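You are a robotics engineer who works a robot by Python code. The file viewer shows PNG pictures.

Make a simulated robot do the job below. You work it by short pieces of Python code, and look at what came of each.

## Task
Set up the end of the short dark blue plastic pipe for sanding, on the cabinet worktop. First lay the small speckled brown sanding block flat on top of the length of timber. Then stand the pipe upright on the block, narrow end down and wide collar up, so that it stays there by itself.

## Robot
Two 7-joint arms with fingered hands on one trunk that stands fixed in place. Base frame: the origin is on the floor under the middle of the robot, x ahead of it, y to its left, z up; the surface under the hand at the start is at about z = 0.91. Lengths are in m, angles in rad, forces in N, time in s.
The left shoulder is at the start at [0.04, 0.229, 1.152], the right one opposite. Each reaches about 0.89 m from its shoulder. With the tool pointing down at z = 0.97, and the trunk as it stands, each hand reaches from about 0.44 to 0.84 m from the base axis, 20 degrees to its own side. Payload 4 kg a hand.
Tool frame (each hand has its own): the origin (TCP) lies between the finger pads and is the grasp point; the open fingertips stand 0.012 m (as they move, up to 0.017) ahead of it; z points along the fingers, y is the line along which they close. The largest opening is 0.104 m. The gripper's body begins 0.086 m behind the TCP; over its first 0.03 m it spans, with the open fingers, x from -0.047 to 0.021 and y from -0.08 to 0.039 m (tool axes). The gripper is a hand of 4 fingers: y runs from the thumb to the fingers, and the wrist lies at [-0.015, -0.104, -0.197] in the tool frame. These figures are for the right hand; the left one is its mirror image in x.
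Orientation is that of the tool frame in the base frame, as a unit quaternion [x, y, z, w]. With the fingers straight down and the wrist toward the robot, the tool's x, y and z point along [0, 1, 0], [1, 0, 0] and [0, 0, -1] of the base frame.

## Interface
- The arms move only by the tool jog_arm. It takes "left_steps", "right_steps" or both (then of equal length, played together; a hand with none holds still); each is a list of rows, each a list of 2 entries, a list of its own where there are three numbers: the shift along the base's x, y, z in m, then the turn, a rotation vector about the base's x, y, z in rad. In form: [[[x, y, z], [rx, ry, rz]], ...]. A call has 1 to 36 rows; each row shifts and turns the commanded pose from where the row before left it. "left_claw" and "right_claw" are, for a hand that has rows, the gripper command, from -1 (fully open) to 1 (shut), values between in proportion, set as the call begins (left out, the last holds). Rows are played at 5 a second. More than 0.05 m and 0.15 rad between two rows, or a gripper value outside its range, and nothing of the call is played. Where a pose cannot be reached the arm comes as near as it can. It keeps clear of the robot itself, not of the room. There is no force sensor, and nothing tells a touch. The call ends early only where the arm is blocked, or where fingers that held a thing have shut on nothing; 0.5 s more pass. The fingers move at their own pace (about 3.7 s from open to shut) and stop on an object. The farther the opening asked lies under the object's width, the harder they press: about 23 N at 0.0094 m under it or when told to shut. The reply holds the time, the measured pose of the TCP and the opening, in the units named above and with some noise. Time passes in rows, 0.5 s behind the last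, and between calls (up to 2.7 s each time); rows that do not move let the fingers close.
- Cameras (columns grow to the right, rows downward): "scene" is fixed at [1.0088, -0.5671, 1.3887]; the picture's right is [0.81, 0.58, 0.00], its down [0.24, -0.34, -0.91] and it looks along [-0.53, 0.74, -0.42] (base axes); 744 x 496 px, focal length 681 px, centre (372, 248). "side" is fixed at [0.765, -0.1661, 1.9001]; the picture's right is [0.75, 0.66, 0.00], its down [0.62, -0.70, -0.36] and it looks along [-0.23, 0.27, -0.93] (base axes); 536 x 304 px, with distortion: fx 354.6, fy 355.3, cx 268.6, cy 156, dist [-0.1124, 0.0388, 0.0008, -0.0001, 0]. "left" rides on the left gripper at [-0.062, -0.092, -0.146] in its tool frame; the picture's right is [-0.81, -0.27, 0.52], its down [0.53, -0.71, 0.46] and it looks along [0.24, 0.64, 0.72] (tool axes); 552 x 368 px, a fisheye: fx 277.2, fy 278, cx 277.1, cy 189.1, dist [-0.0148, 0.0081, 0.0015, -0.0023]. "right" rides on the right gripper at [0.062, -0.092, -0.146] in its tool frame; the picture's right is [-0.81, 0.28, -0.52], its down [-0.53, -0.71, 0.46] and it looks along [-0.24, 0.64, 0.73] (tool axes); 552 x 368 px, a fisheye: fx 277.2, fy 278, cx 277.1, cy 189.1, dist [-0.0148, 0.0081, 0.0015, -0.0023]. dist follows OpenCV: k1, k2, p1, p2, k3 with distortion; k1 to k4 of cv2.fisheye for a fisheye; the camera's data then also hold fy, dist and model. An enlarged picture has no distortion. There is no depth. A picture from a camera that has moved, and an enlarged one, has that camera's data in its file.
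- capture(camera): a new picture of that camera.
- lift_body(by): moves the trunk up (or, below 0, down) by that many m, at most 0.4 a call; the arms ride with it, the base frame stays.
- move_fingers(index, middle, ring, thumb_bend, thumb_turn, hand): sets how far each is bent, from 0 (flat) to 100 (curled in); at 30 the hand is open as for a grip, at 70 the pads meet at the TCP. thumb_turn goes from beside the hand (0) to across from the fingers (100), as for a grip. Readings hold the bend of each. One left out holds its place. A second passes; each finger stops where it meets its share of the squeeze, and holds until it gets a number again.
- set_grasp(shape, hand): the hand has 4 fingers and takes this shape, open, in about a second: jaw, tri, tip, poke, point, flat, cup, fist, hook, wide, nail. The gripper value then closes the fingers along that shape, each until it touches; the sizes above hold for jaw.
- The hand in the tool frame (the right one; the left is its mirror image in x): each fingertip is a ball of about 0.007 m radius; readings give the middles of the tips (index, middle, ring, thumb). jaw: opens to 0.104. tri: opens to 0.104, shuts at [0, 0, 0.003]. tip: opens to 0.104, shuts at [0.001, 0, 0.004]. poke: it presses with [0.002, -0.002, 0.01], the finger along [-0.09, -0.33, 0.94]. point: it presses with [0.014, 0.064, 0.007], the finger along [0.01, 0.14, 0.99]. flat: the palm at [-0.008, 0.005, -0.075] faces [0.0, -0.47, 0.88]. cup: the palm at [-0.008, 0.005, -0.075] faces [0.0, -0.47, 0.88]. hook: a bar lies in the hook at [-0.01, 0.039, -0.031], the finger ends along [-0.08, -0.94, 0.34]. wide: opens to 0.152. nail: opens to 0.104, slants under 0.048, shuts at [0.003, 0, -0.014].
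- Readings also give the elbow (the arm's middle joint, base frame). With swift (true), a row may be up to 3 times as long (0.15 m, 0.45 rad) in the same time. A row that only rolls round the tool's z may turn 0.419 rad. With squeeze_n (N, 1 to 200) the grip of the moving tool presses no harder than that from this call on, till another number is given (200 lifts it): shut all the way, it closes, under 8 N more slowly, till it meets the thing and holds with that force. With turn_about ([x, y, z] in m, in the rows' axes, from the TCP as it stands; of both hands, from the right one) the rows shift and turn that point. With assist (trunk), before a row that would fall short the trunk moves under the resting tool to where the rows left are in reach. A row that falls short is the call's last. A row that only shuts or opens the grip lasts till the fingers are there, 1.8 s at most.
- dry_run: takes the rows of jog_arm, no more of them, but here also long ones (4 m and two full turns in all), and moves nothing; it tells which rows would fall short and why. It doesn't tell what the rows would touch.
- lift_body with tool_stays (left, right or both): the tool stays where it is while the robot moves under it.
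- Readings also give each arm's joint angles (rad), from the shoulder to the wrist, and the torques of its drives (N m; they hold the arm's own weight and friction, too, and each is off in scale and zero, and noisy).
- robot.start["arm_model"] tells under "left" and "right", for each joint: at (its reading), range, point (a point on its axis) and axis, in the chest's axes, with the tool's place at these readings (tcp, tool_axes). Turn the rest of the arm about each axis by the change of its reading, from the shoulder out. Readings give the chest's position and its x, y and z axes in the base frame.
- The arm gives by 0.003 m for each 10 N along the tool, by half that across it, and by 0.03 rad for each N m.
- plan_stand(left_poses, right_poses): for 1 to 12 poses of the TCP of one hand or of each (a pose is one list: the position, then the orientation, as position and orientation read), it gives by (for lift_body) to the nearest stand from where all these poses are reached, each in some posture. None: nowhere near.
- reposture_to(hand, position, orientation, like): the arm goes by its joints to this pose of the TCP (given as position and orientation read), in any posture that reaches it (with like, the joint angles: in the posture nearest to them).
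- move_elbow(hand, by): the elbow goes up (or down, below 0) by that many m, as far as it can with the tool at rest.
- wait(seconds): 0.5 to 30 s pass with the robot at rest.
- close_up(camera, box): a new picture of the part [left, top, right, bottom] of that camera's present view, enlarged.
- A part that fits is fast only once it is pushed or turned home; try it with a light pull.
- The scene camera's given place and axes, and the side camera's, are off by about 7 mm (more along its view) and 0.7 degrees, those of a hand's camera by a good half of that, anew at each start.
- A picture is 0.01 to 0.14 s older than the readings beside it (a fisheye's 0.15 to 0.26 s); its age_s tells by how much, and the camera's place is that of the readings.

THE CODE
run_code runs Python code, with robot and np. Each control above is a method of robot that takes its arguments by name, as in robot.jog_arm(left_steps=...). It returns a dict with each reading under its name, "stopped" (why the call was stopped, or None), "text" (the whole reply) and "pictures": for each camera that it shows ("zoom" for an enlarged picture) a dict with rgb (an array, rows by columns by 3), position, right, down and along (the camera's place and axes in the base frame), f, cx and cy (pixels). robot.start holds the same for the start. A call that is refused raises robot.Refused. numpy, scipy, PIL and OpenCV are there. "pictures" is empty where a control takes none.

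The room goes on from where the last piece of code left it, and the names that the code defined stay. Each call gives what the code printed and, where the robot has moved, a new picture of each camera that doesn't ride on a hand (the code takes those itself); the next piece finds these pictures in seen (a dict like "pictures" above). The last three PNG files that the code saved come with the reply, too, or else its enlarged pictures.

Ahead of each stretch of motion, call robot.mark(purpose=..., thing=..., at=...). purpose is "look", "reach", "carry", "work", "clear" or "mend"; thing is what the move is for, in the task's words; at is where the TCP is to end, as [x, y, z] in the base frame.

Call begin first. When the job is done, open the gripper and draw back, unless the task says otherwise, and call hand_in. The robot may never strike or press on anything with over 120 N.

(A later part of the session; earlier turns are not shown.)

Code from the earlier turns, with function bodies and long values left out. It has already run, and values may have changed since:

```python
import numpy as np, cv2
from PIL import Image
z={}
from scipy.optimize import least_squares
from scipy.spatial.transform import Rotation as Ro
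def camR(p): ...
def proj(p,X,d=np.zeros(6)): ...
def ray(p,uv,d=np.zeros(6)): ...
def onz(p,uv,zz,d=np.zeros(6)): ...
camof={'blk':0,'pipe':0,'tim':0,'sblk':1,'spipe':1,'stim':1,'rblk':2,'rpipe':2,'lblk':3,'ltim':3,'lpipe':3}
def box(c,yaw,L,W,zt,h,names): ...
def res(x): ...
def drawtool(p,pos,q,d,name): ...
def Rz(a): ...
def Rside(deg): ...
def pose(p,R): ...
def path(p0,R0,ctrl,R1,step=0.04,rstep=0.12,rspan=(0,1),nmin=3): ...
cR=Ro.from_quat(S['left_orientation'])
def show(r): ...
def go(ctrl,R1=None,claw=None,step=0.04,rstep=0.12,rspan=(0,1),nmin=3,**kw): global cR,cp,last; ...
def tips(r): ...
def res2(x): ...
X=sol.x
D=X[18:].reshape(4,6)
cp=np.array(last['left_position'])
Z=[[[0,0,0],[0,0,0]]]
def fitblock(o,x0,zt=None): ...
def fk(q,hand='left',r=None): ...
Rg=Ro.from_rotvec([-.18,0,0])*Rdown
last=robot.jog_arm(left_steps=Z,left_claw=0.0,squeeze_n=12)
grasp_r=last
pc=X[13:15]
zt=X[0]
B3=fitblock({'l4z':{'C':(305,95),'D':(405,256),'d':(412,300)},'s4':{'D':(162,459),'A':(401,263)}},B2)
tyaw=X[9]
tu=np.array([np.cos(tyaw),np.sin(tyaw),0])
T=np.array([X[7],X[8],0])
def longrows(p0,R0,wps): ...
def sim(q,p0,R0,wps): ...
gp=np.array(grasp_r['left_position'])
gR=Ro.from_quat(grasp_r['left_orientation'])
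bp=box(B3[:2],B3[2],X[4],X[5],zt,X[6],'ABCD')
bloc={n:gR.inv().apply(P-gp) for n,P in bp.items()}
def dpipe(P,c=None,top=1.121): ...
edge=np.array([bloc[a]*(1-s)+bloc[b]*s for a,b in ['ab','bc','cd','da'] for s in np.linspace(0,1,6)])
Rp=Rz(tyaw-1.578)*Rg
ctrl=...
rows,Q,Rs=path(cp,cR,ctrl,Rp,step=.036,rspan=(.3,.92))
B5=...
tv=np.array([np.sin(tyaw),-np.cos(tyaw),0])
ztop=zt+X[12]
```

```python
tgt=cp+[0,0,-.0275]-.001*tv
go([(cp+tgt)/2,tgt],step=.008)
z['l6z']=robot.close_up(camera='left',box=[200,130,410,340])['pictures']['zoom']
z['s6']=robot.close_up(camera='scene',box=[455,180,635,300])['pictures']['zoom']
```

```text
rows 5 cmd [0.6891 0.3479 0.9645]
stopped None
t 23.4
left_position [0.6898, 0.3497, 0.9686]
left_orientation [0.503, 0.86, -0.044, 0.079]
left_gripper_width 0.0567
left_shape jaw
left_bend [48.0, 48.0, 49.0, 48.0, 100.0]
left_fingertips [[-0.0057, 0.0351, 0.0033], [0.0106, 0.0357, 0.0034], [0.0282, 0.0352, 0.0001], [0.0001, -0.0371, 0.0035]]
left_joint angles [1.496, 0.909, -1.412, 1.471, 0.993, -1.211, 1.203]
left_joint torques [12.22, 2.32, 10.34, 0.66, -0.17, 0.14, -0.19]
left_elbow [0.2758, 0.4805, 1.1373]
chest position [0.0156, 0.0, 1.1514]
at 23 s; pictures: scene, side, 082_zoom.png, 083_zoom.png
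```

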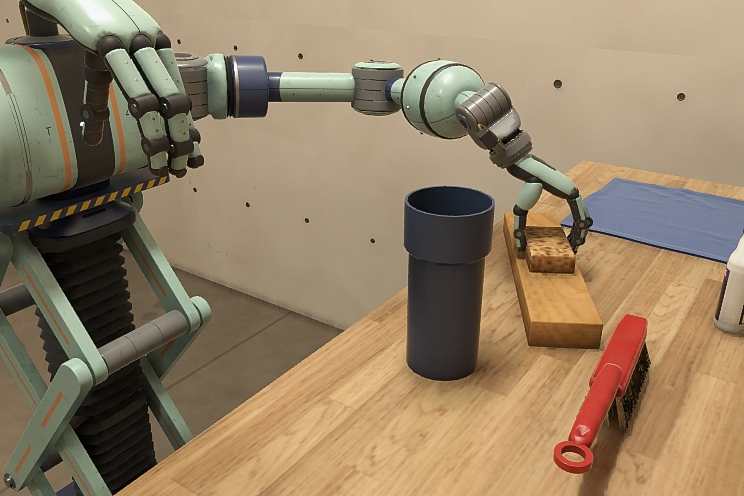

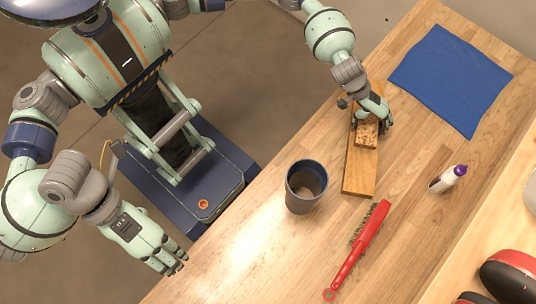

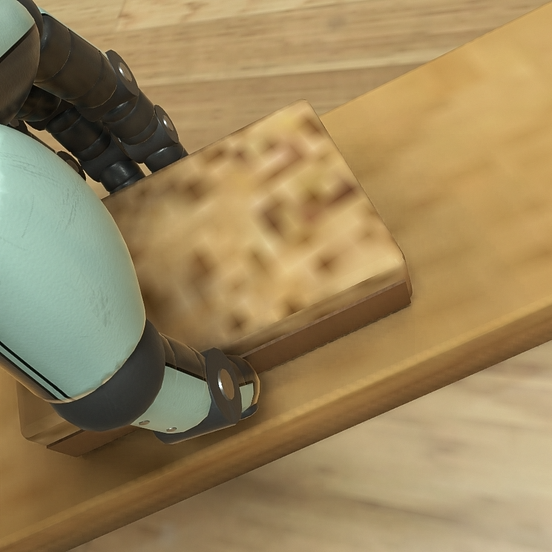

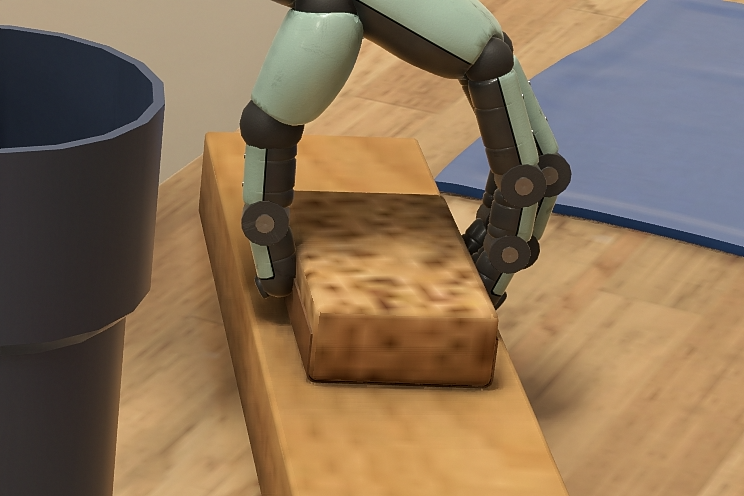

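```python
robot.mark(purpose='clear',thing='sanding block',at=list(map(float,last['left_position'])))
last=robot.set_grasp(shape='wide',hand='left');show(last)
z['l7z']=robot.close_up(camera='left',box=[200,130,410,340])['pictures']['zoom']
z['s7']=robot.close_up(camera='scene',box=[455,180,635,300])['pictures']['zoom']
cp=np.array(last['left_position']);cR=Ro.from_quat(last['left_orientation'])
def dbox(P,c,L,W,z0,z1):
    P=np.atleast_2d(P);d=P-np.r_[c[:2],0]
    return np.linalg.norm(np.c_[np.maximum(abs(d@tu)-L/2,0),np.maximum(abs(d@tv)-W/2,0),np.maximum(P[:,2]-z1,0)],axis=1)
sph=np.array([list(t)+[.009] for t in last['left_fingertips']]+[[.037,.06,-.05,.011],[-.012,.06,-.05,.011],[0,-.06,-.045,.013],[.035,.025,-.075,.014],[-.012,.025,-.08,.014],[0,-.035,-.08,.018],[.033,-.015,-.10,.016],[.015,-.05,-.13,.04],[.015,-.104,-.197,.045],[-.062,-.092,-.146,.025]])
Ra=Rside(-56);za=Ra.apply([0,0,1]);PG=np.r_[pc,1.036]+.005*za
ctrl=[cp+[0,0,.075],[.655,.30,1.075],PG-.16*za+[0,0,.025],PG-.075*za,PG]
rows,Q,Rs=path(cp,cR,ctrl,Ra,step=.03,rstep=.135,rspan=(.06,.8))
for q,R in zip(Q,Rs):
    P=q+R.apply(sph[:,:3]);r_=sph[:,3]
    print(q,'pipe',round((dpipe(P)-r_).min(),3),'blk',round((dbox(P,T,X[4],X[5],0,.973)-r_).min(),3),'tim',round((dbox(P,T,X[10],X[11],0,.946)-r_).min(),3),P[-2])
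print(len(rows),robot.dry_run(left_steps=rows)['text'])
```

```text
stopped None
t 24.3
left_position [0.6894, 0.3506, 0.9655]
left_orientation [0.503, 0.86, -0.044, 0.078]
left_gripper_width 0.1474
left_shape wide
left_bend [15.0, 17.0, 14.0, 0.0, 100.0]
left_fingertips [[-0.0055, 0.0819, -0.0137], [0.0112, 0.0819, -0.0117], [0.028, 0.0825, -0.0148], [-0.001, -0.0824, -0.0135]]
left_joint angles [1.492, 0.909, -1.414, 1.47, 0.991, -1.21, 1.204]
left_joint torques [13.57, 2.57, 11.19, 1.08, -0.31, 0.37, -0.13]
left_elbow [0.2743, 0.4841, 1.1388]
chest position [0.0159, 0.0001, 1.1514]
[0.6894 0.3506 0.9655] pipe 0.133 blk 0.034 tim 0.039 [0.5738 0.3428 1.1564]
[0.6894 0.3506 0.9686] pipe 0.133 blk 0.036 tim 0.041 [0.5738 0.3428 1.1595]
[0.6892 0.3504 0.9777] pipe 0.134 blk 0.044 tim 0.047 [0.5737 0.3426 1.1685]
[0.6886 0.3494 0.9919] pipe 0.135 blk 0.049 tim 0.058 [0.5723 0.3427 1.1824]
[0.6867 0.3466 1.0099] pipe 0.145 blk 0.057 tim 0.071 [0.565  0.3483 1.1972]
[0.6824 0.3404 1.0294] pipe 0.158 blk 0.066 tim 0.085 [0.5531 0.3541 1.211 ]
[0.6749 0.3294 1.0466] pipe 0.171 blk 0.073 tim 0.096 [0.5363 0.3574 1.2194]
[0.6644 0.3142 1.0579] pipe 0.162 blk 0.076 tim 0.103 [0.5158 0.3574 1.219 ]
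[0.6524 0.297  1.0638] pipe 0.152 blk 0.078 tim 0.105 [0.4938 0.3552 1.2098]
[0.64   0.2792 1.0665] pipe 0.143 blk 0.077 tim 0.104 [0.4718 0.3513 1.1944]
[0.6282 0.2609 1.0669] pipe 0.135 blk 0.073 tim 0.1 [0.4515 0.345  1.1744]
[0.6179 0.2418 1.0654] pipe 0.127 blk 0.068 tim 0.095 [0.4341 0.3354 1.1509]
[0.6102 0.2216 1.0622] pipe 0.119 blk 0.064 tim 0.089 [0.421  0.3221 1.1251]
[0.6069 0.2006 1.0575] pipe 0.109 blk 0.062 tim 0.083 [0.414  0.3052 1.0986]
[0.6092 0.1796 1.0521] pipe 0.096 blk 0.065 tim 0.078 [0.414  0.2861 1.0729]
[0.616  0.1596 1.0469] pipe 0.081 blk 0.073 tim 0.073 [0.4198 0.2661 1.0503]
[0.6255 0.1404 1.0428] pipe 0.066 blk 0.078 tim 0.068 [0.429  0.246  1.0322]
[0.6364 0.1218 1.0396] pipe 0.051 blk 0.088 tim 0.065 [0.44   0.2269 1.0246]
[0.6476 0.1042 1.0376] pipe 0.038 blk 0.101 tim 0.062 [0.4512 0.2094 1.0226]
[0.6577 0.0889 1.0365] pipe 0.027 blk 0.114 tim 0.061 [0.4613 0.1941 1.0215]
[0.6656 0.0771 1.0361] pipe 0.017 blk 0.126 tim 0.061 [0.4693 0.1822 1.0211]
[0.6707 0.0695 1.036 ] pipe 0.011 blk 0.133 tim 0.063 [0.4743 0.1747 1.021 ]
[0.6725 0.067  1.036 ] pipe 0.009 blk 0.135 tim 0.064 [0.4761 0.1721 1.021 ]
22 every row is in reach
left fingertips at the last pose, as now bent (base frame): [[0.733, 0.122, 1.042], [0.734, 0.122, 1.025], [0.732, 0.124, 1.008], [0.597, 0.031, 1.037]]
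at 24 s; pictures: scene, side, 086_zoom.png, 087_zoom.png
```

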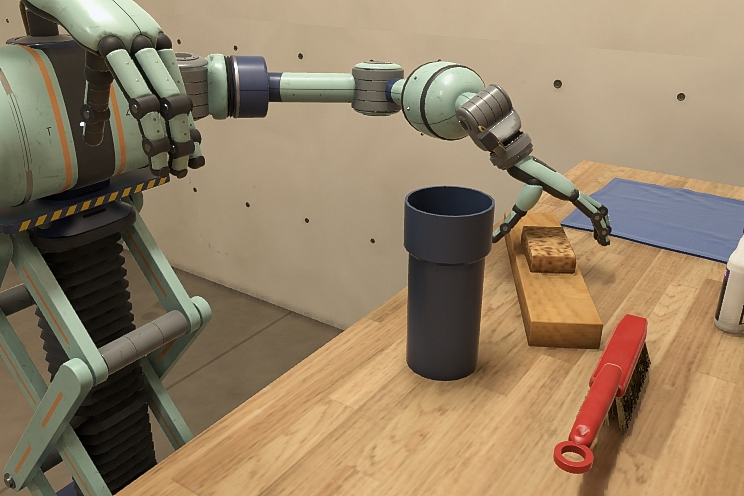

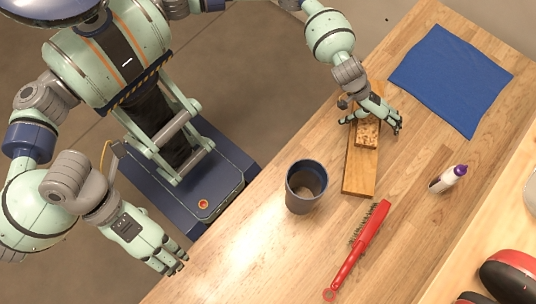

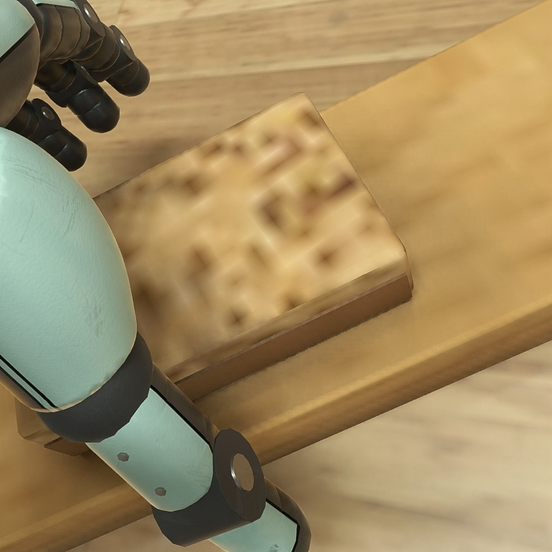

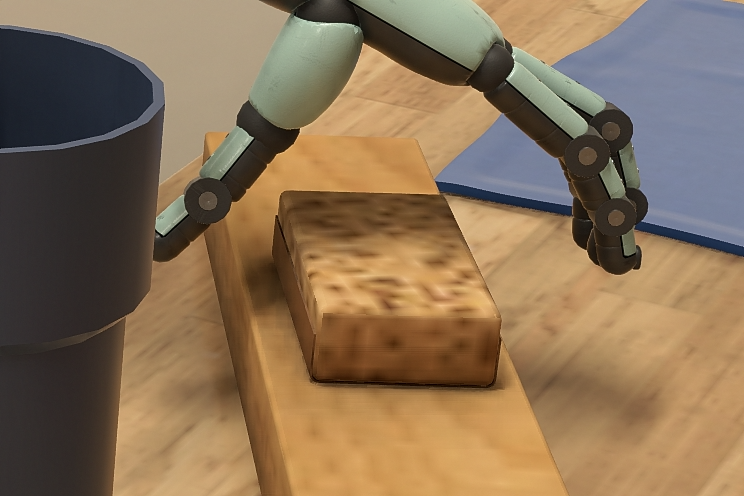

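```python
PG=np.r_[pc,1.036]+.002*za
ctrl=[cp+[0,0,.065],[.655,.30,1.065],PG-.16*za+[0,0,.02],PG-.075*za,PG]
rows,Q,Rs=path(cp,cR,ctrl,Ra,step=.03,rstep=.135,rspan=(.06,.8))
d=robot.dry_run(left_steps=rows)['text'];print(d)
if d.startswith('every'):
    robot.mark(purpose='reach',thing='dark blue plastic pipe',at=list(map(float,PG)))
    go(ctrl,Ra,step=.03,rstep=.135,rspan=(.06,.8))
    p=robot.capture(camera='left')['pictures']['left'];z['l8']=p
    Image.fromarray(p['rgb']).resize((1104,736),Image.LANCZOS).save('a.png')
    z['s8']=robot.close_up(camera='scene',box=[300,170,630,390])['pictures']['zoom'];Image.fromarray(z['s8']['rgb']).save('b.png')
    z['d8']=robot.close_up(camera='side',box=[245,135,375,220])['pictures']['zoom'];Image.fromarray(z['d8']['rgb']).save('c.png')
```

```text
every row is in reach
left fingertips at the last pose, as now bent (base frame): [[0.731, 0.125, 1.042], [0.732, 0.124, 1.025], [0.73, 0.126, 1.008], [0.595, 0.033, 1.037]]
rows 22 cmd [0.6708 0.0695 1.036 ]
stopped None
t 29.2
left_position [0.6684, 0.0685, 1.0376]
left_orientation [0.333, 0.624, -0.333, 0.624]
left_gripper_width 0.1517
left_shape wide
left_bend [14.0, 16.0, 13.0, 0.0, 100.0]
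left_fingertips [[-0.0062, 0.0828, -0.0142], [0.0115, 0.0824, -0.0127], [0.0274, 0.0839, -0.0166], [-0.0006, -0.0839, -0.0151]]
left_joint angles [0.71, 0.574, -0.805, 1.881, -0.166, -0.66, 2.555]
left_joint torques [11.05, 3.21, 9.35, 5.95, -0.34, 0.48, -0.24]
left_elbow [0.2516, 0.3975, 0.9358]
chest position [0.0143, 0.0005, 1.1524]
at 29 s; pictures: scene, side, a.png, b.png, c.png
```

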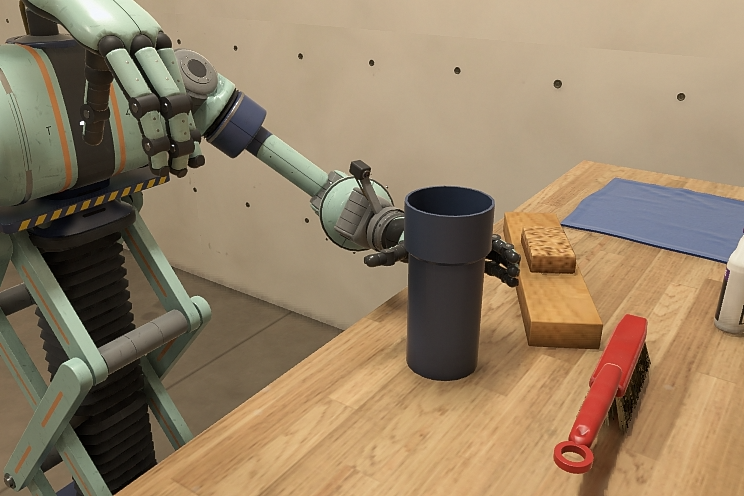

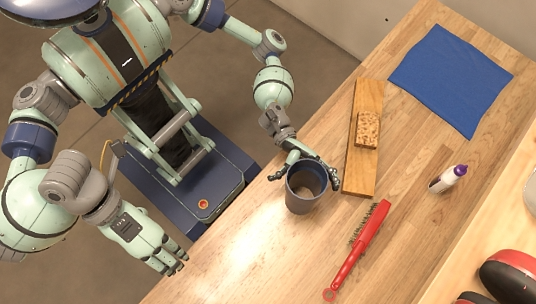

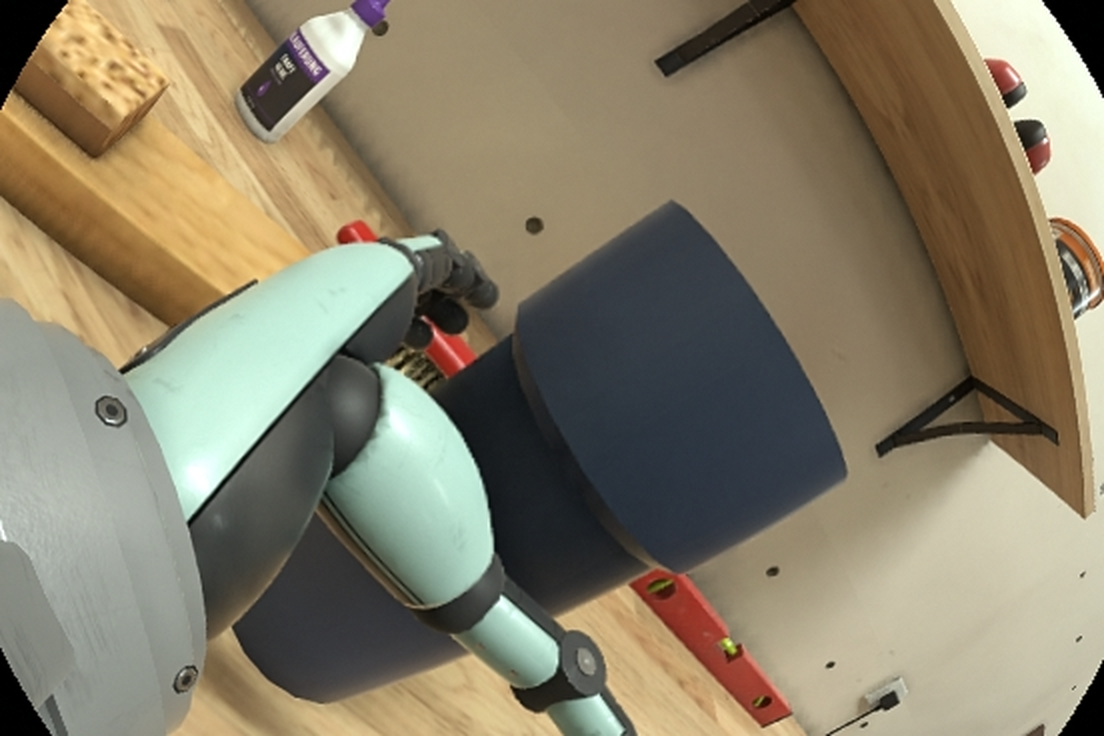

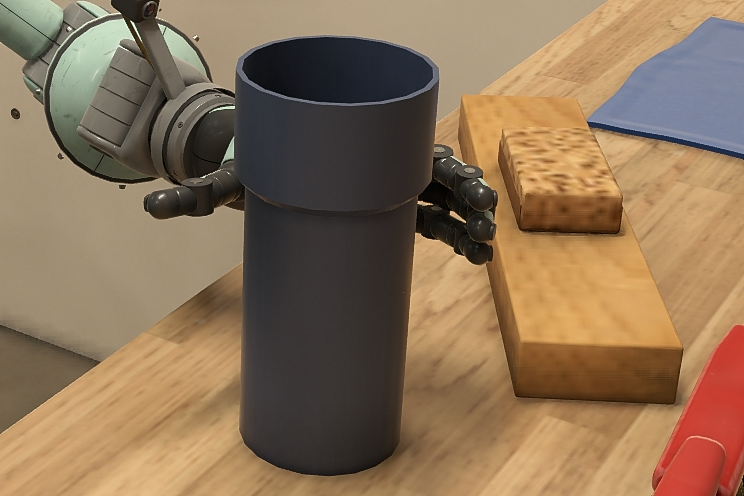

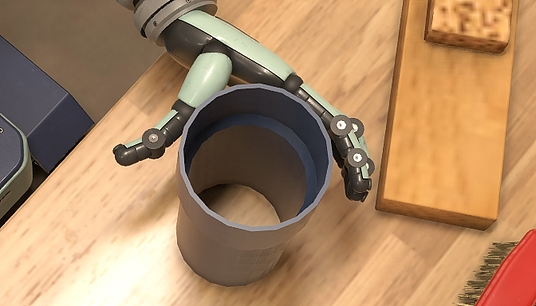

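```python
camof.update(s8=0,d8=1,s7=0,l7z=3)
tp=tips(last);print(proj(z['s8'],tp,D[0]));print(proj(z['d8'],tp,D[1]))
def fray(p,uv,d):
    K=np.array([[p['f'],0,p['cx']],[0,p['fy'],p['cy']],[0,0,1]])
    n=cv2.fisheye.undistortPoints(np.array(uv,float).reshape(1,1,2),K,np.array(p['dist'])).ravel()
    return ray(p,(n[0]*p['f']+p['cx'],n[1]*p['fy']+p['cy']),d)
sil=[((520,302),.0497),((668,202),.0497),((846,476),.0497),((685,572),.0497),((445,382),.0443),((510,337),.0443),((555,616),.0443),((645,571),.0443),((460,657),.0443),((335,700),.0443)]
def f(c):
    r=[]
    for uv,R_ in sil:
        o,v=fray(z['l8'],np.array(uv)/2,D[3]);v2=v[:2]/np.linalg.norm(v[:2]);dd=c-o[:2]
        r.append(abs(v2[0]*dd[1]-v2[1]*dd[0])-R_)
    return r
s=least_squares(f,pc);print(s.x,s.fun,pc)
print(Ra.inv().apply(np.r_[s.x,1.0376]-last['left_position']))
B7=fitblock({'l7z':{'C':(304,92),'D':(405,251),'d':(412,299)},'s7':{'D':(320,313),'C':(502,318),'B':(445,193),'A':(281,190),'c':(494,387),'d':(311,381)}},[.69,.35,2.09,.946])
```

```text
[[481.997  197.9264]
 [478.8856 229.6475]
 [477.9892 253.2278]
 [162.3166 204.7555]]
[[360.9197 183.4794]
 [355.915  192.143 ]
 [354.5746 193.0336]
 [125.5732 156.1623]]
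[0.6744 0.07  ] [ 0.0008  0.0004  0.0005  0.0006 -0.0005 -0.0009  0.0001 -0.0002  0.
 -0.0011] [0.6697 0.0711]
[0.     0.0058 0.0021]
[0.6902 0.3505 2.0985 0.9484] [-2.8 -1.8 -0.8  3.4  1.7 -5.8 -1.5 -1.2 -1.3 -0.3  1.   3.3 -0.2  1.5
 -2.6 -0.3  0.3 -0.5]
at 29 s; pictures: none, as the robot has not moved
```

```python
dl=Ra.apply([0,.0042,.002])
robot.mark(purpose='reach',thing='dark blue plastic pipe',at=list(map(float,np.array(last['left_position'])+dl)))
rows=[[list(map(float,dl/3)),[0,0,0]]]*3+Z*7
last=robot.jog_arm(left_steps=rows,left_claw=0.05,squeeze_n=18);cp=cp+dl;show(last)
def look(n,sb,db):
    p=robot.capture(camera='left')['pictures']['left'];z['l'+n]=p
    Image.fromarray(p['rgb']).resize((1104,736),Image.LANCZOS).save('a.png')
    z['s'+n]=robot.close_up(camera='scene',box=sb)['pictures']['zoom'];Image.fromarray(z['s'+n]['rgb']).save('b.png')
    z['d'+n]=robot.close_up(camera='side',box=db)['pictures']['zoom'];Image.fromarray(z['d'+n]['rgb']).save('c.png')
    camof.update({'l'+n:3,'s'+n:0,'d'+n:1})
look('9',[300,170,630,390],[245,135,375,220])
```

```text
stopped None
t 32.4
left_position [0.6743, 0.069, 1.0374]
left_orientation [0.333, 0.624, -0.332, 0.624]
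left_gripper_width 0.0839
left_shape wide
left_bend [40.0, 41.0, 41.0, 37.0, 98.0]
left_fingertips [[-0.0065, 0.0459, 0.005], [0.0107, 0.0448, 0.0036], [0.0281, 0.0451, 0.0001], [0.0004, -0.0494, 0.0042]]
left_joint angles [0.719, 0.567, -0.803, 1.859, -0.161, -0.644, 2.552]
left_joint torques [11.26, 3.59, 9.15, 6.65, -0.21, 0.38, -0.22]
left_elbow [0.2558, 0.3939, 0.9398]
chest position [0.0142, 0.0004, 1.1523]
at 32 s; pictures: scene, side, a.png, b.png, c.png
```

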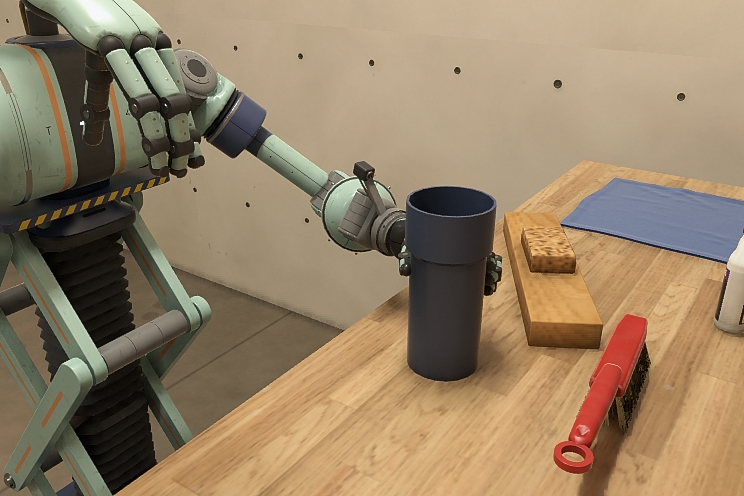

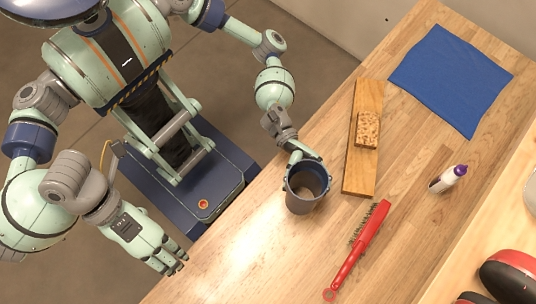

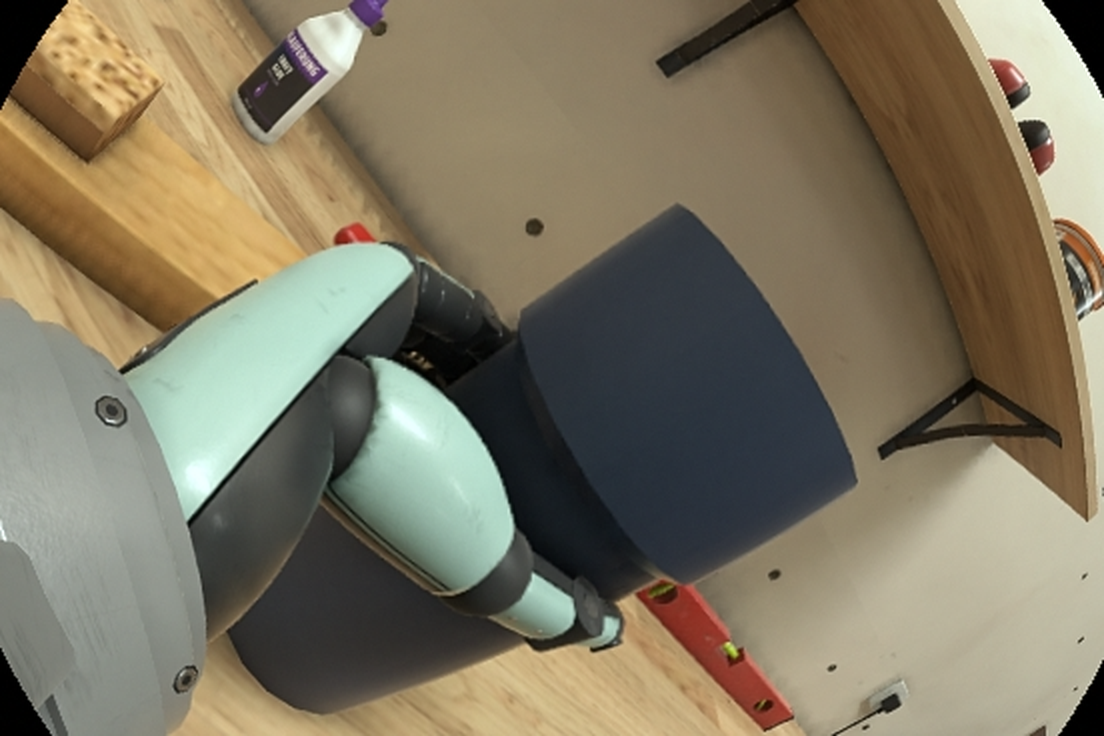

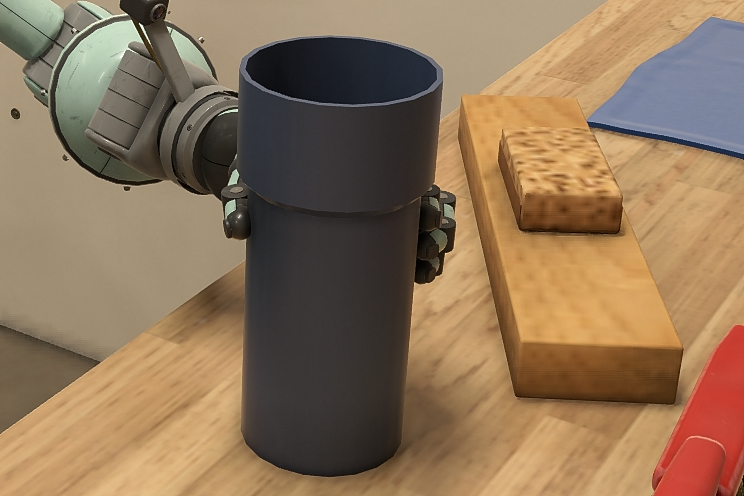

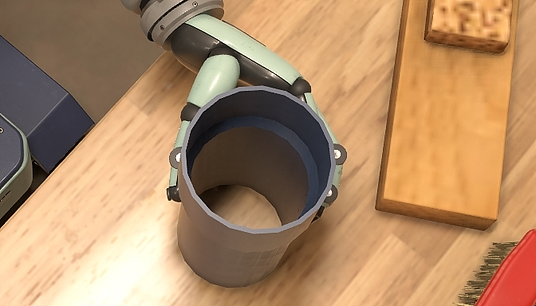

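```python
pg=last;cp=np.array(last['left_position'])
Rb=Rside(-36);BC=np.array([.6900,.3502,0])
ploc=np.array([0,-.001,.001])
PT=BC-Rb.apply(ploc)+[0,0,cp[2]+.063]
ctrl=[cp+[0,0,.06],cp+[0,.03,.10],PT+[0,-.08,.045],PT+[0,0,.042],PT+[0,0,.02]]
rows,Q,Rs=path(cp,cR,ctrl,Rb,step=.022,rspan=(.1,.9))
ring=np.array([[.0445*np.cos(a),.0445*np.sin(a),zt-cp[2]] for a in np.linspace(0,6.28,24)])
cl=[min(dbox(q+ring,BC,X[4],X[5],0,.973).min(),dbox(q+ring,T,X[10],X[11],0,.946).min()) for q in Q];print(np.c_[Q,cl])
d=robot.dry_run(left_steps=rows+[[[0,0,-.022],[0,0,0]],[list(map(float,Rb.apply([0,0,-.11]))),[0,0,0]]])['text'];print(d)
if d.startswith('every') and min(cl)>.017:
    robot.mark(purpose='carry',thing='dark blue plastic pipe',at=list(map(float,PT)))
    go(ctrl,Rb,step=.022,rspan=(.1,.9))
    look('10',[385,65,715,285],[315,70,445,160])
```

```text
[[0.6743 0.069  1.0374 0.073 ]
 [0.6743 0.069  1.0408 0.073 ]
 [0.6743 0.0693 1.0507 0.0727]
 [0.6743 0.0705 1.0661 0.0717]
 [0.6744 0.0742 1.0852 0.0696]
 [0.6747 0.0832 1.1046 0.0688]
 [0.6755 0.099  1.1194 0.0677]
 [0.6768 0.1188 1.1283 0.0657]
 [0.6784 0.1399 1.1337 0.0648]
 [0.68   0.1614 1.1373 0.0647]
 [0.6817 0.183  1.1397 0.0659]
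 [0.6834 0.2047 1.1414 0.0567]
 [0.685  0.2264 1.1424 0.0454]
 [0.6864 0.2482 1.1431 0.0423]
 [0.6876 0.27   1.1434 0.0426]
 [0.6885 0.2918 1.1432 0.0424]
 [0.6892 0.3133 1.142  0.0412]
 [0.6896 0.3324 1.1387 0.0379]
 [0.6898 0.3462 1.1321 0.0313]
 [0.6898 0.3513 1.1238 0.023 ]
 [0.6898 0.3516 1.1204 0.0196]]
every row is in reach
left fingertips at the last pose, as now bent (base frame): [[0.632, 0.45, 1.103], [0.631, 0.45, 1.086], [0.628, 0.453, 1.069], [0.576, 0.374, 1.097]]
rows 20 cmd [0.6898 0.3516 1.1204]
stopped None
t 37.5
left_position [0.691, 0.3512, 1.1197]
left_orientation [0.22, 0.671, -0.217, 0.673]
left_gripper_width 0.084
left_shape wide
left_bend [40.0, 41.0, 41.0, 37.0, 98.0]
left_fingertips [[-0.0047, 0.045, 0.0054], [0.0107, 0.0448, 0.0036], [0.0281, 0.0451, 0.0001], [0.0004, -0.0494, 0.0042]]
left_joint angles [0.707, 1.044, -0.565, 1.859, 0.072, -0.632, 2.641]
left_joint torques [10.94, 10.03, 12.89, 4.67, -0.39, 0.55, -0.13]
left_elbow [0.1819, 0.5202, 1.0266]
chest position [0.0146, 0.0006, 1.1519]
at 38 s; pictures: scene, side, a.png, b.png, c.png
```

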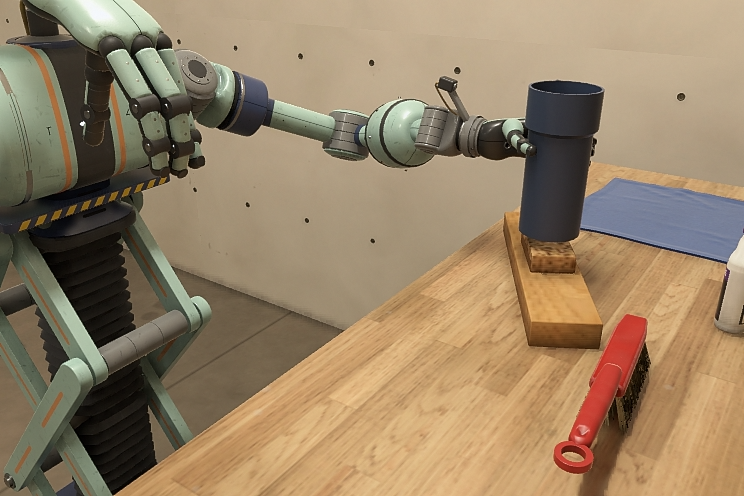

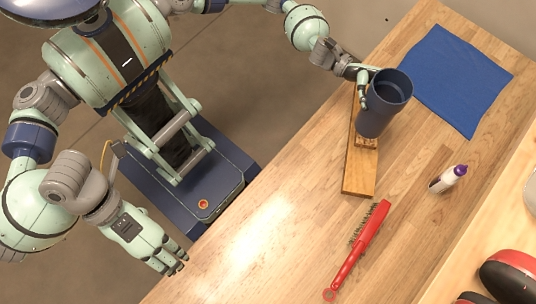

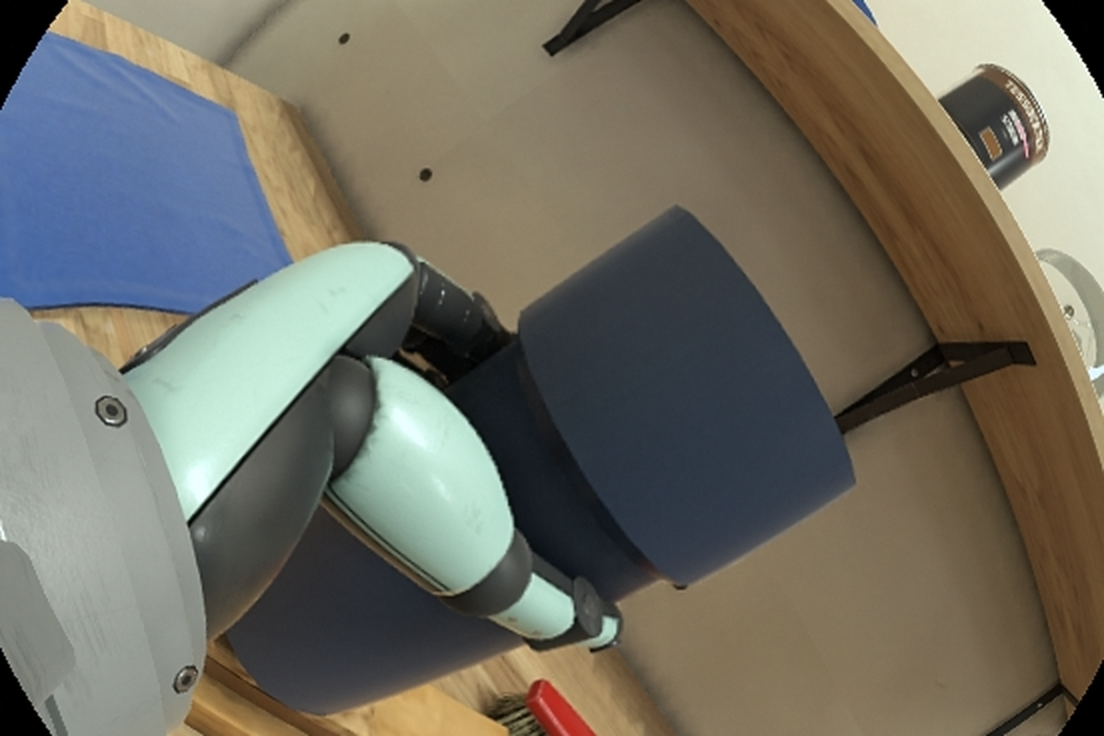

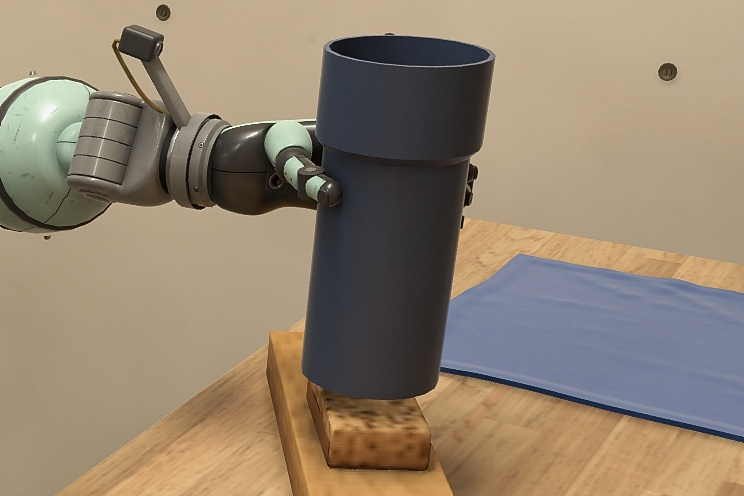

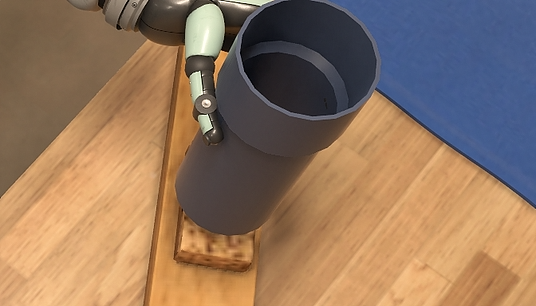

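```python
def fitpipe(rims,bots,x0):
    def f(x):
        c=x[:3];ax=np.array([x[3],x[4],1]);ax/=np.linalg.norm(ax);r=[]
        for dd,h,R_ in [(rims,X[15],X[16]),(bots,0,X[17])]:
            for k,l in dd.items():
                for uv in l:
                    o,v=ray(z[k],uv,D[camof[k]]);cc=c+h*ax;P=o+v*((cc-o)@ax)/(v@ax)
                    r.append(np.linalg.norm(P-cc)-R_)
        return np.array(r)*1000
    s=least_squares(f,x0);print(s.x,np.round(s.fun,1));return s.x
PP=fitpipe({'s10':[(324,47),(335,39),(362,35),(400,35),(440,38),(475,45),(495,55),(484,63),(447,68),(400,66),(360,61),(333,54)],
 'd10':[(238,45),(246,22),(265,5),(345,10),(368,30),(380,57),(377,84),(361,106),(335,118),(304,119),(274,110),(251,93),(239,69)]},
 {'s10':[(302,371),(312,384),(335,394),(365,399),(398,400),(423,395),(437,386)],'d10':[(175,186),(180,207),(196,224),(218,234),(240,235),(258,228)]},[.69,.35,.992,0,0])
B10=fitblock({'s10':{'D':(331,430),'C':(433,433),'c':(429,471),'d':(326,467)},'d10':{'D':(180,251),'C':(254,259),'d':(175,262),'c':(246,272)}},[.69,.35,2.09,.946])
off=np.r_[PP[:2]-B10[:2],0];print('off',off@tv,off@tu,'gap',PP[2]-B10[3]-X[6])
im=z['s10']['rgb'].copy()
for h,R_ in [(X[15],X[16]),(0,X[17])]:
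    P=PP[:3]+h*np.array([PP[3],PP[4],1])+np.array([[R_*np.cos(a),R_*np.sin(a),0] for a in np.linspace(0,6.28,40)])
    for uv in proj(z['s10'],P,D[0]):cv2.circle(im,tuple(int(round(a)) for a in uv),1,(255,0,0),-1)
Image.fromarray(im).save('a.png')
```

```text
[0.6885 0.3508 0.9915 0.0095 0.0041] [ 0.1  0.4  1.  -0.3  0.3 -0.7 -0.1 -0.5  1.  -1.2 -0.8  0.1 -1.4 -0.9
 -0.7 -0.9 -0.3 -0.2 -0.7 -0.6 -0.9 -0.8  0.3  1.3 -0.1 -1.   1.3  2.1
  0.6  0.9  0.4  0.4 -1.4 -0.6 -1.  -0.9 -0.5 -0.5]
[0.6898 0.3505 2.1217 0.9481] [ 2.1  0.2 -0.9 -0.5 -2.  -0.9  3.1  0.7  0.7 -1.2 -1.1  1.6 -1.1 -0.6
 -1.6  0. ]
off -0.0009835171664201428 0.0009315543740164769 gap 0.017034475843926183
at 38 s; pictures: a.png
```

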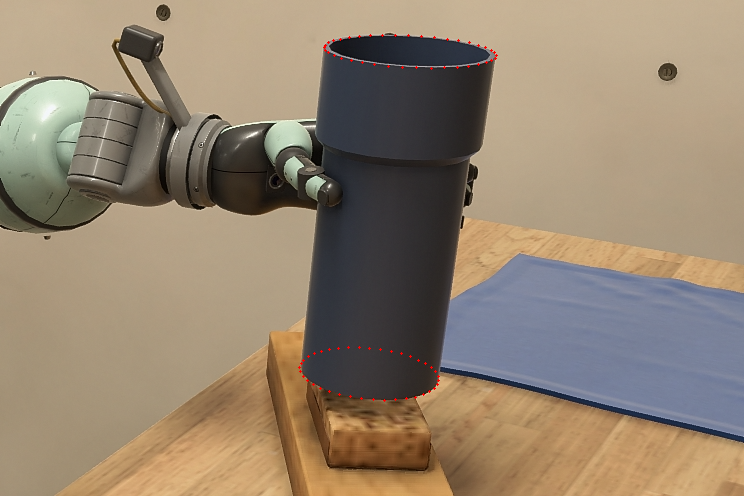

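```python
tgt=cp+[0,0,-.019]
go([(cp+tgt)/2,tgt],R1=Ro.from_rotvec([.003,-.007,0])*cR,step=.005)
look('11',[385,65,715,285],[315,70,445,160])
```

```text
rows 5 cmd [0.6898 0.3516 1.1014]
stopped None
t 38.9
left_position [0.6902, 0.3499, 1.1039]
left_orientation [0.222, 0.669, -0.216, 0.676]
left_gripper_width 0.084
left_shape wide
left_bend [40.0, 41.0, 41.0, 37.0, 98.0]
left_fingertips [[-0.0059, 0.0457, 0.0049], [0.0107, 0.0448, 0.0036], [0.0281, 0.0451, 0.0001], [-0.003, -0.0499, 0.0051]]
left_joint angles [0.625, 0.998, -0.492, 1.85, 0.037, -0.607, 2.606]
left_joint torques [7.63, 8.79, 7.2, 3.23, 0.08, 0.04, -0.33]
left_elbow [0.1799, 0.5087, 1.0061]
chest position [0.0162, -0.001, 1.1521]
at 39 s; pictures: scene, side, a.png, b.png, c.png
```

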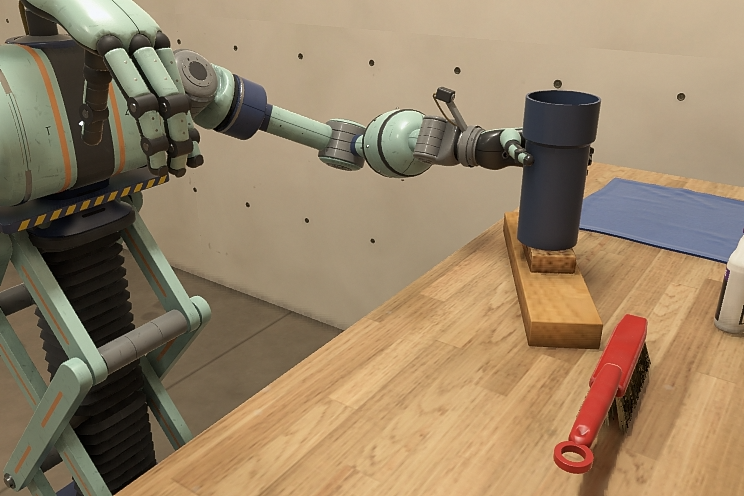

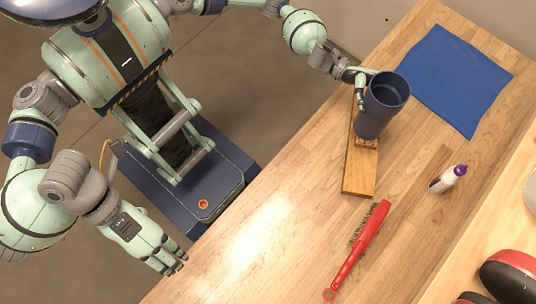

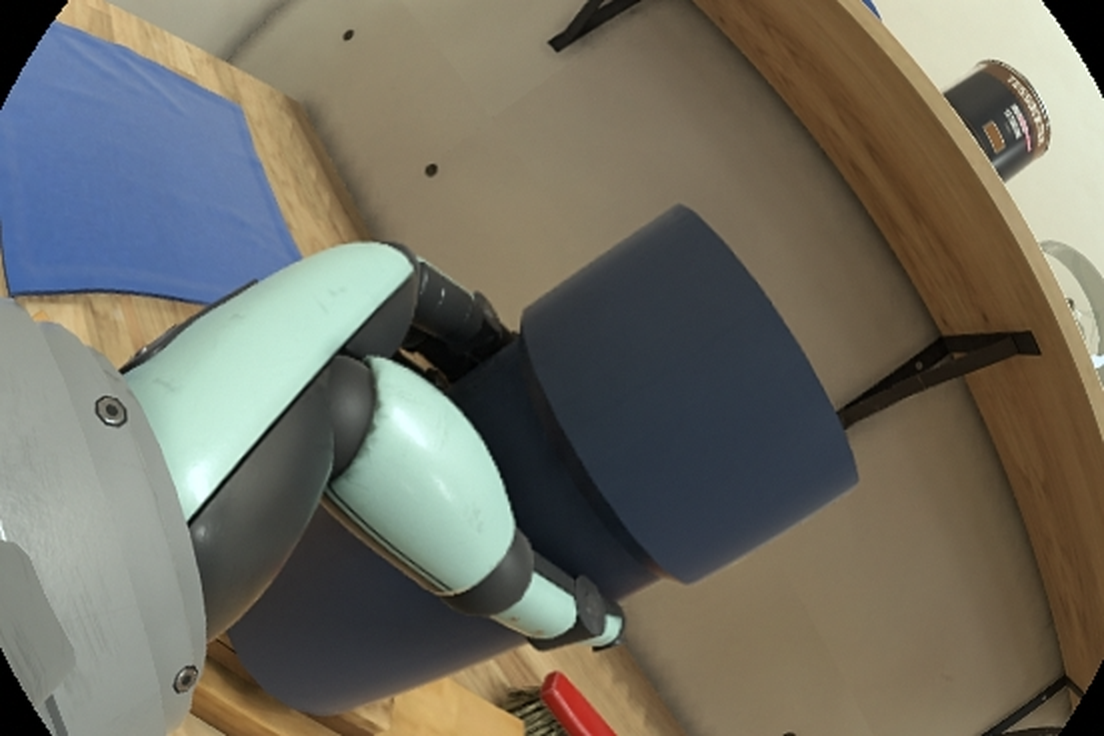

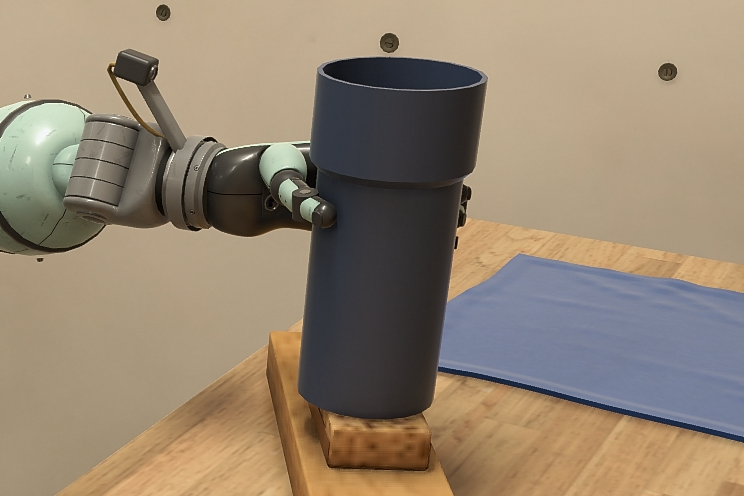

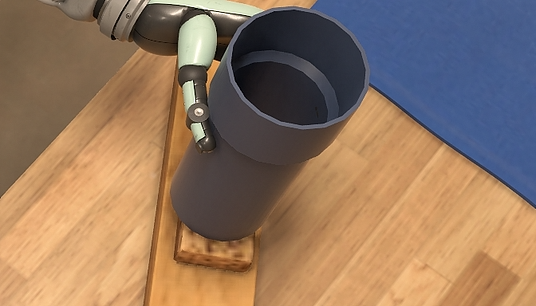

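```python
zb=Rb.apply([0,0,1]);END=cp-.135*zb+[0,0,.03]
robot.mark(purpose='clear',thing='dark blue plastic pipe',at=list(map(float,END)))
last=robot.jog_arm(left_steps=Z,left_claw=-1);show(last)
look('12',[385,65,715,285],[315,70,445,160])
ctrl=[cp-.07*zb,END]
rows,Q,Rs=path(cp,cR,ctrl,cR,step=.025);print(Q);print(robot.dry_run(left_steps=rows)['text'])
```

```text
stopped None
t 40.9
left_position [0.6906, 0.3503, 1.0991]
left_orientation [0.219, 0.672, -0.217, 0.673]
left_gripper_width 0.1516
left_shape wide
left_bend [14.0, 16.0, 13.0, 0.0, 100.0]
left_fingertips [[-0.0061, 0.0827, -0.0141], [0.0107, 0.0832, -0.0129], [0.0276, 0.0833, -0.0157], [0.0006, -0.0832, -0.0148]]
left_joint angles [0.623, 0.997, -0.494, 1.85, 0.04, -0.609, 2.608]
left_joint torques [9.8, 9.67, 10.89, 4.43, -0.3, 0.39, -0.21]
left_elbow [0.1784, 0.5097, 1.0077]
chest position [0.0143, 0.0004, 1.1523]
[[0.6898 0.3516 1.1014]
 [0.6814 0.3577 1.1016]
 [0.6625 0.3714 1.1032]
 [0.6433 0.3853 1.1066]
 [0.6244 0.3991 1.1118]
 [0.6059 0.4126 1.1188]
 [0.5882 0.4254 1.1272]
 [0.5806 0.4309 1.1314]]
every row is in reach
left fingertips at the last pose, as now bent (base frame): [[0.618, 0.505, 1.136], [0.62, 0.506, 1.119], [0.617, 0.507, 1.102], [0.521, 0.372, 1.129]]
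at 41 s; pictures: scene, side, a.png, b.png, c.png
```

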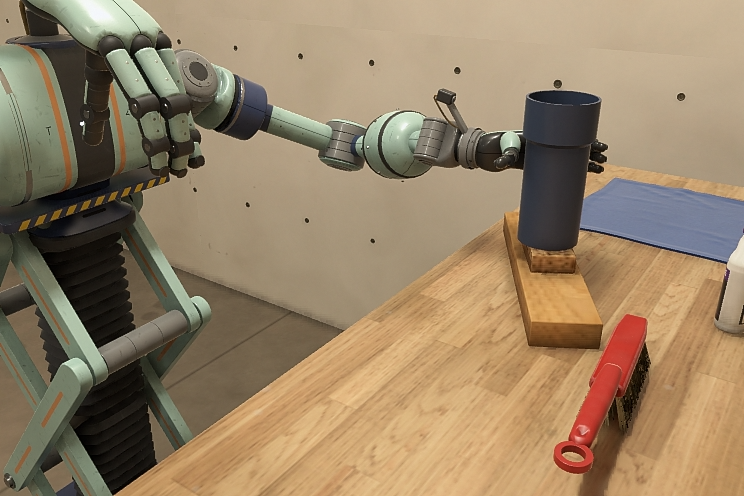

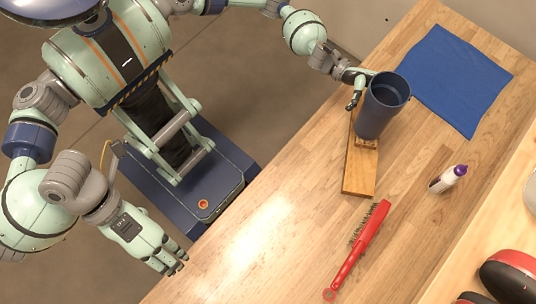

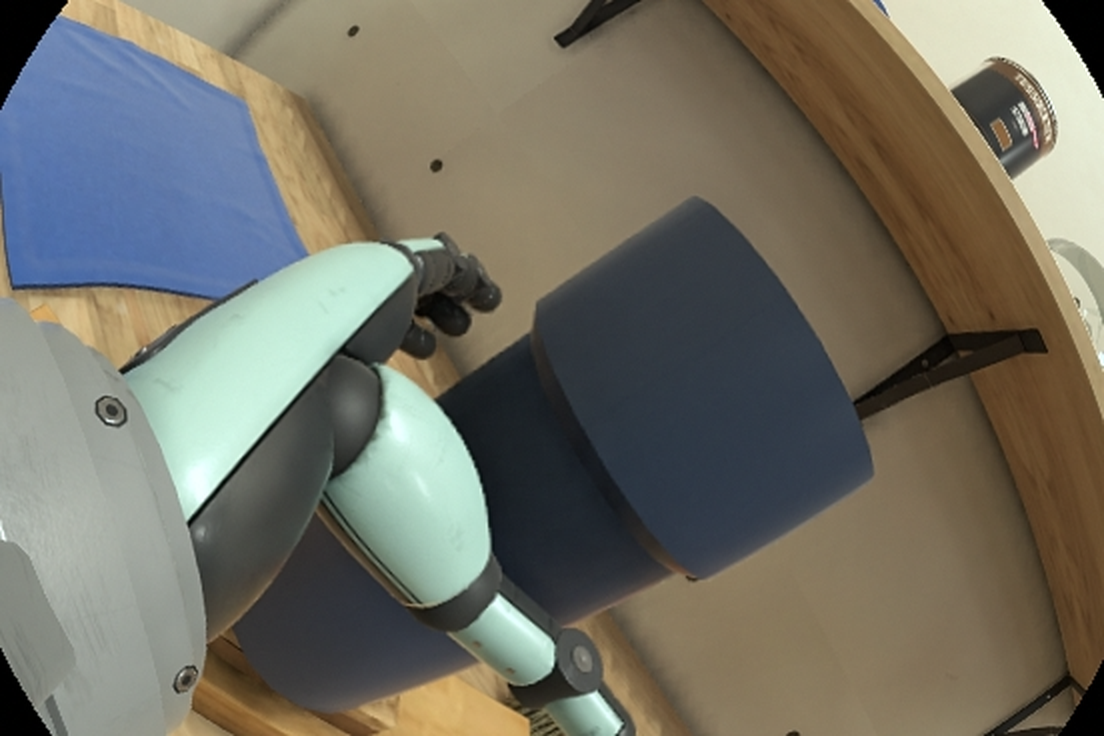

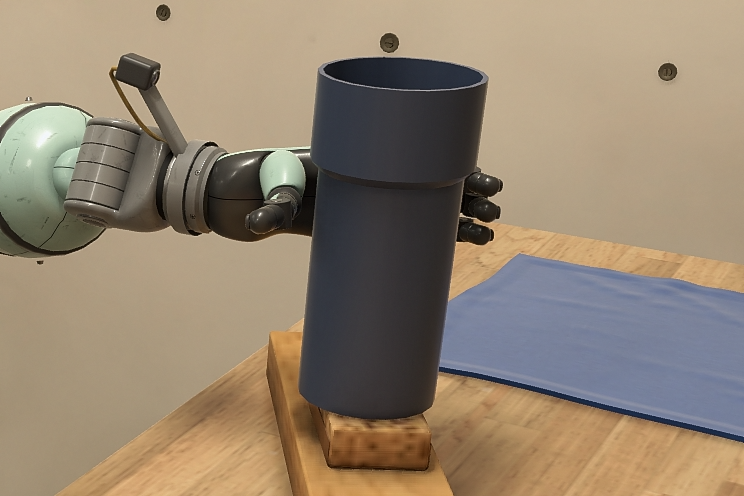

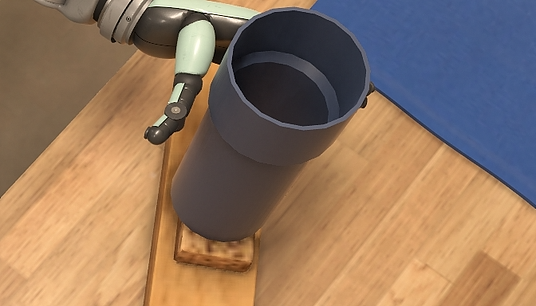

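```python
E2=cp-.165*zb+[0,0,.035];c2=[cp-.08*zb,E2]
if robot.dry_run(left_steps=path(cp,cR,c2,cR,step=.025)[0])['text'].startswith('every'): ctrl,END=c2,E2
robot.mark(purpose='clear',thing='dark blue plastic pipe',at=list(map(float,END)))
go(ctrl,step=.025)
look('13',[385,65,715,285],[315,70,445,160])
```

```text
rows 9 cmd [0.5563 0.4486 1.1364]
stopped None
t 43.7
left_position [0.555, 0.4498, 1.1342]
left_orientation [0.219, 0.668, -0.215, 0.678]
left_gripper_width 0.1516
left_shape wide
left_bend [14.0, 16.0, 13.0, 0.0, 100.0]
left_fingertips [[-0.0062, 0.0825, -0.0138], [0.0107, 0.0832, -0.0129], [0.0279, 0.0832, -0.0165], [-0.0001, -0.084, -0.0159]]
left_joint angles [-0.372, 1.187, 0.536, 2.117, 0.372, -0.445, 2.464]
left_joint torques [4.45, 13.97, 10.94, 3.24, -0.2, 0.56, -0.24]
left_elbow [0.0253, 0.5541, 1.0333]
chest position [0.0141, 0.0004, 1.1524]
at 44 s; pictures: scene, side, a.png, b.png, c.png
```

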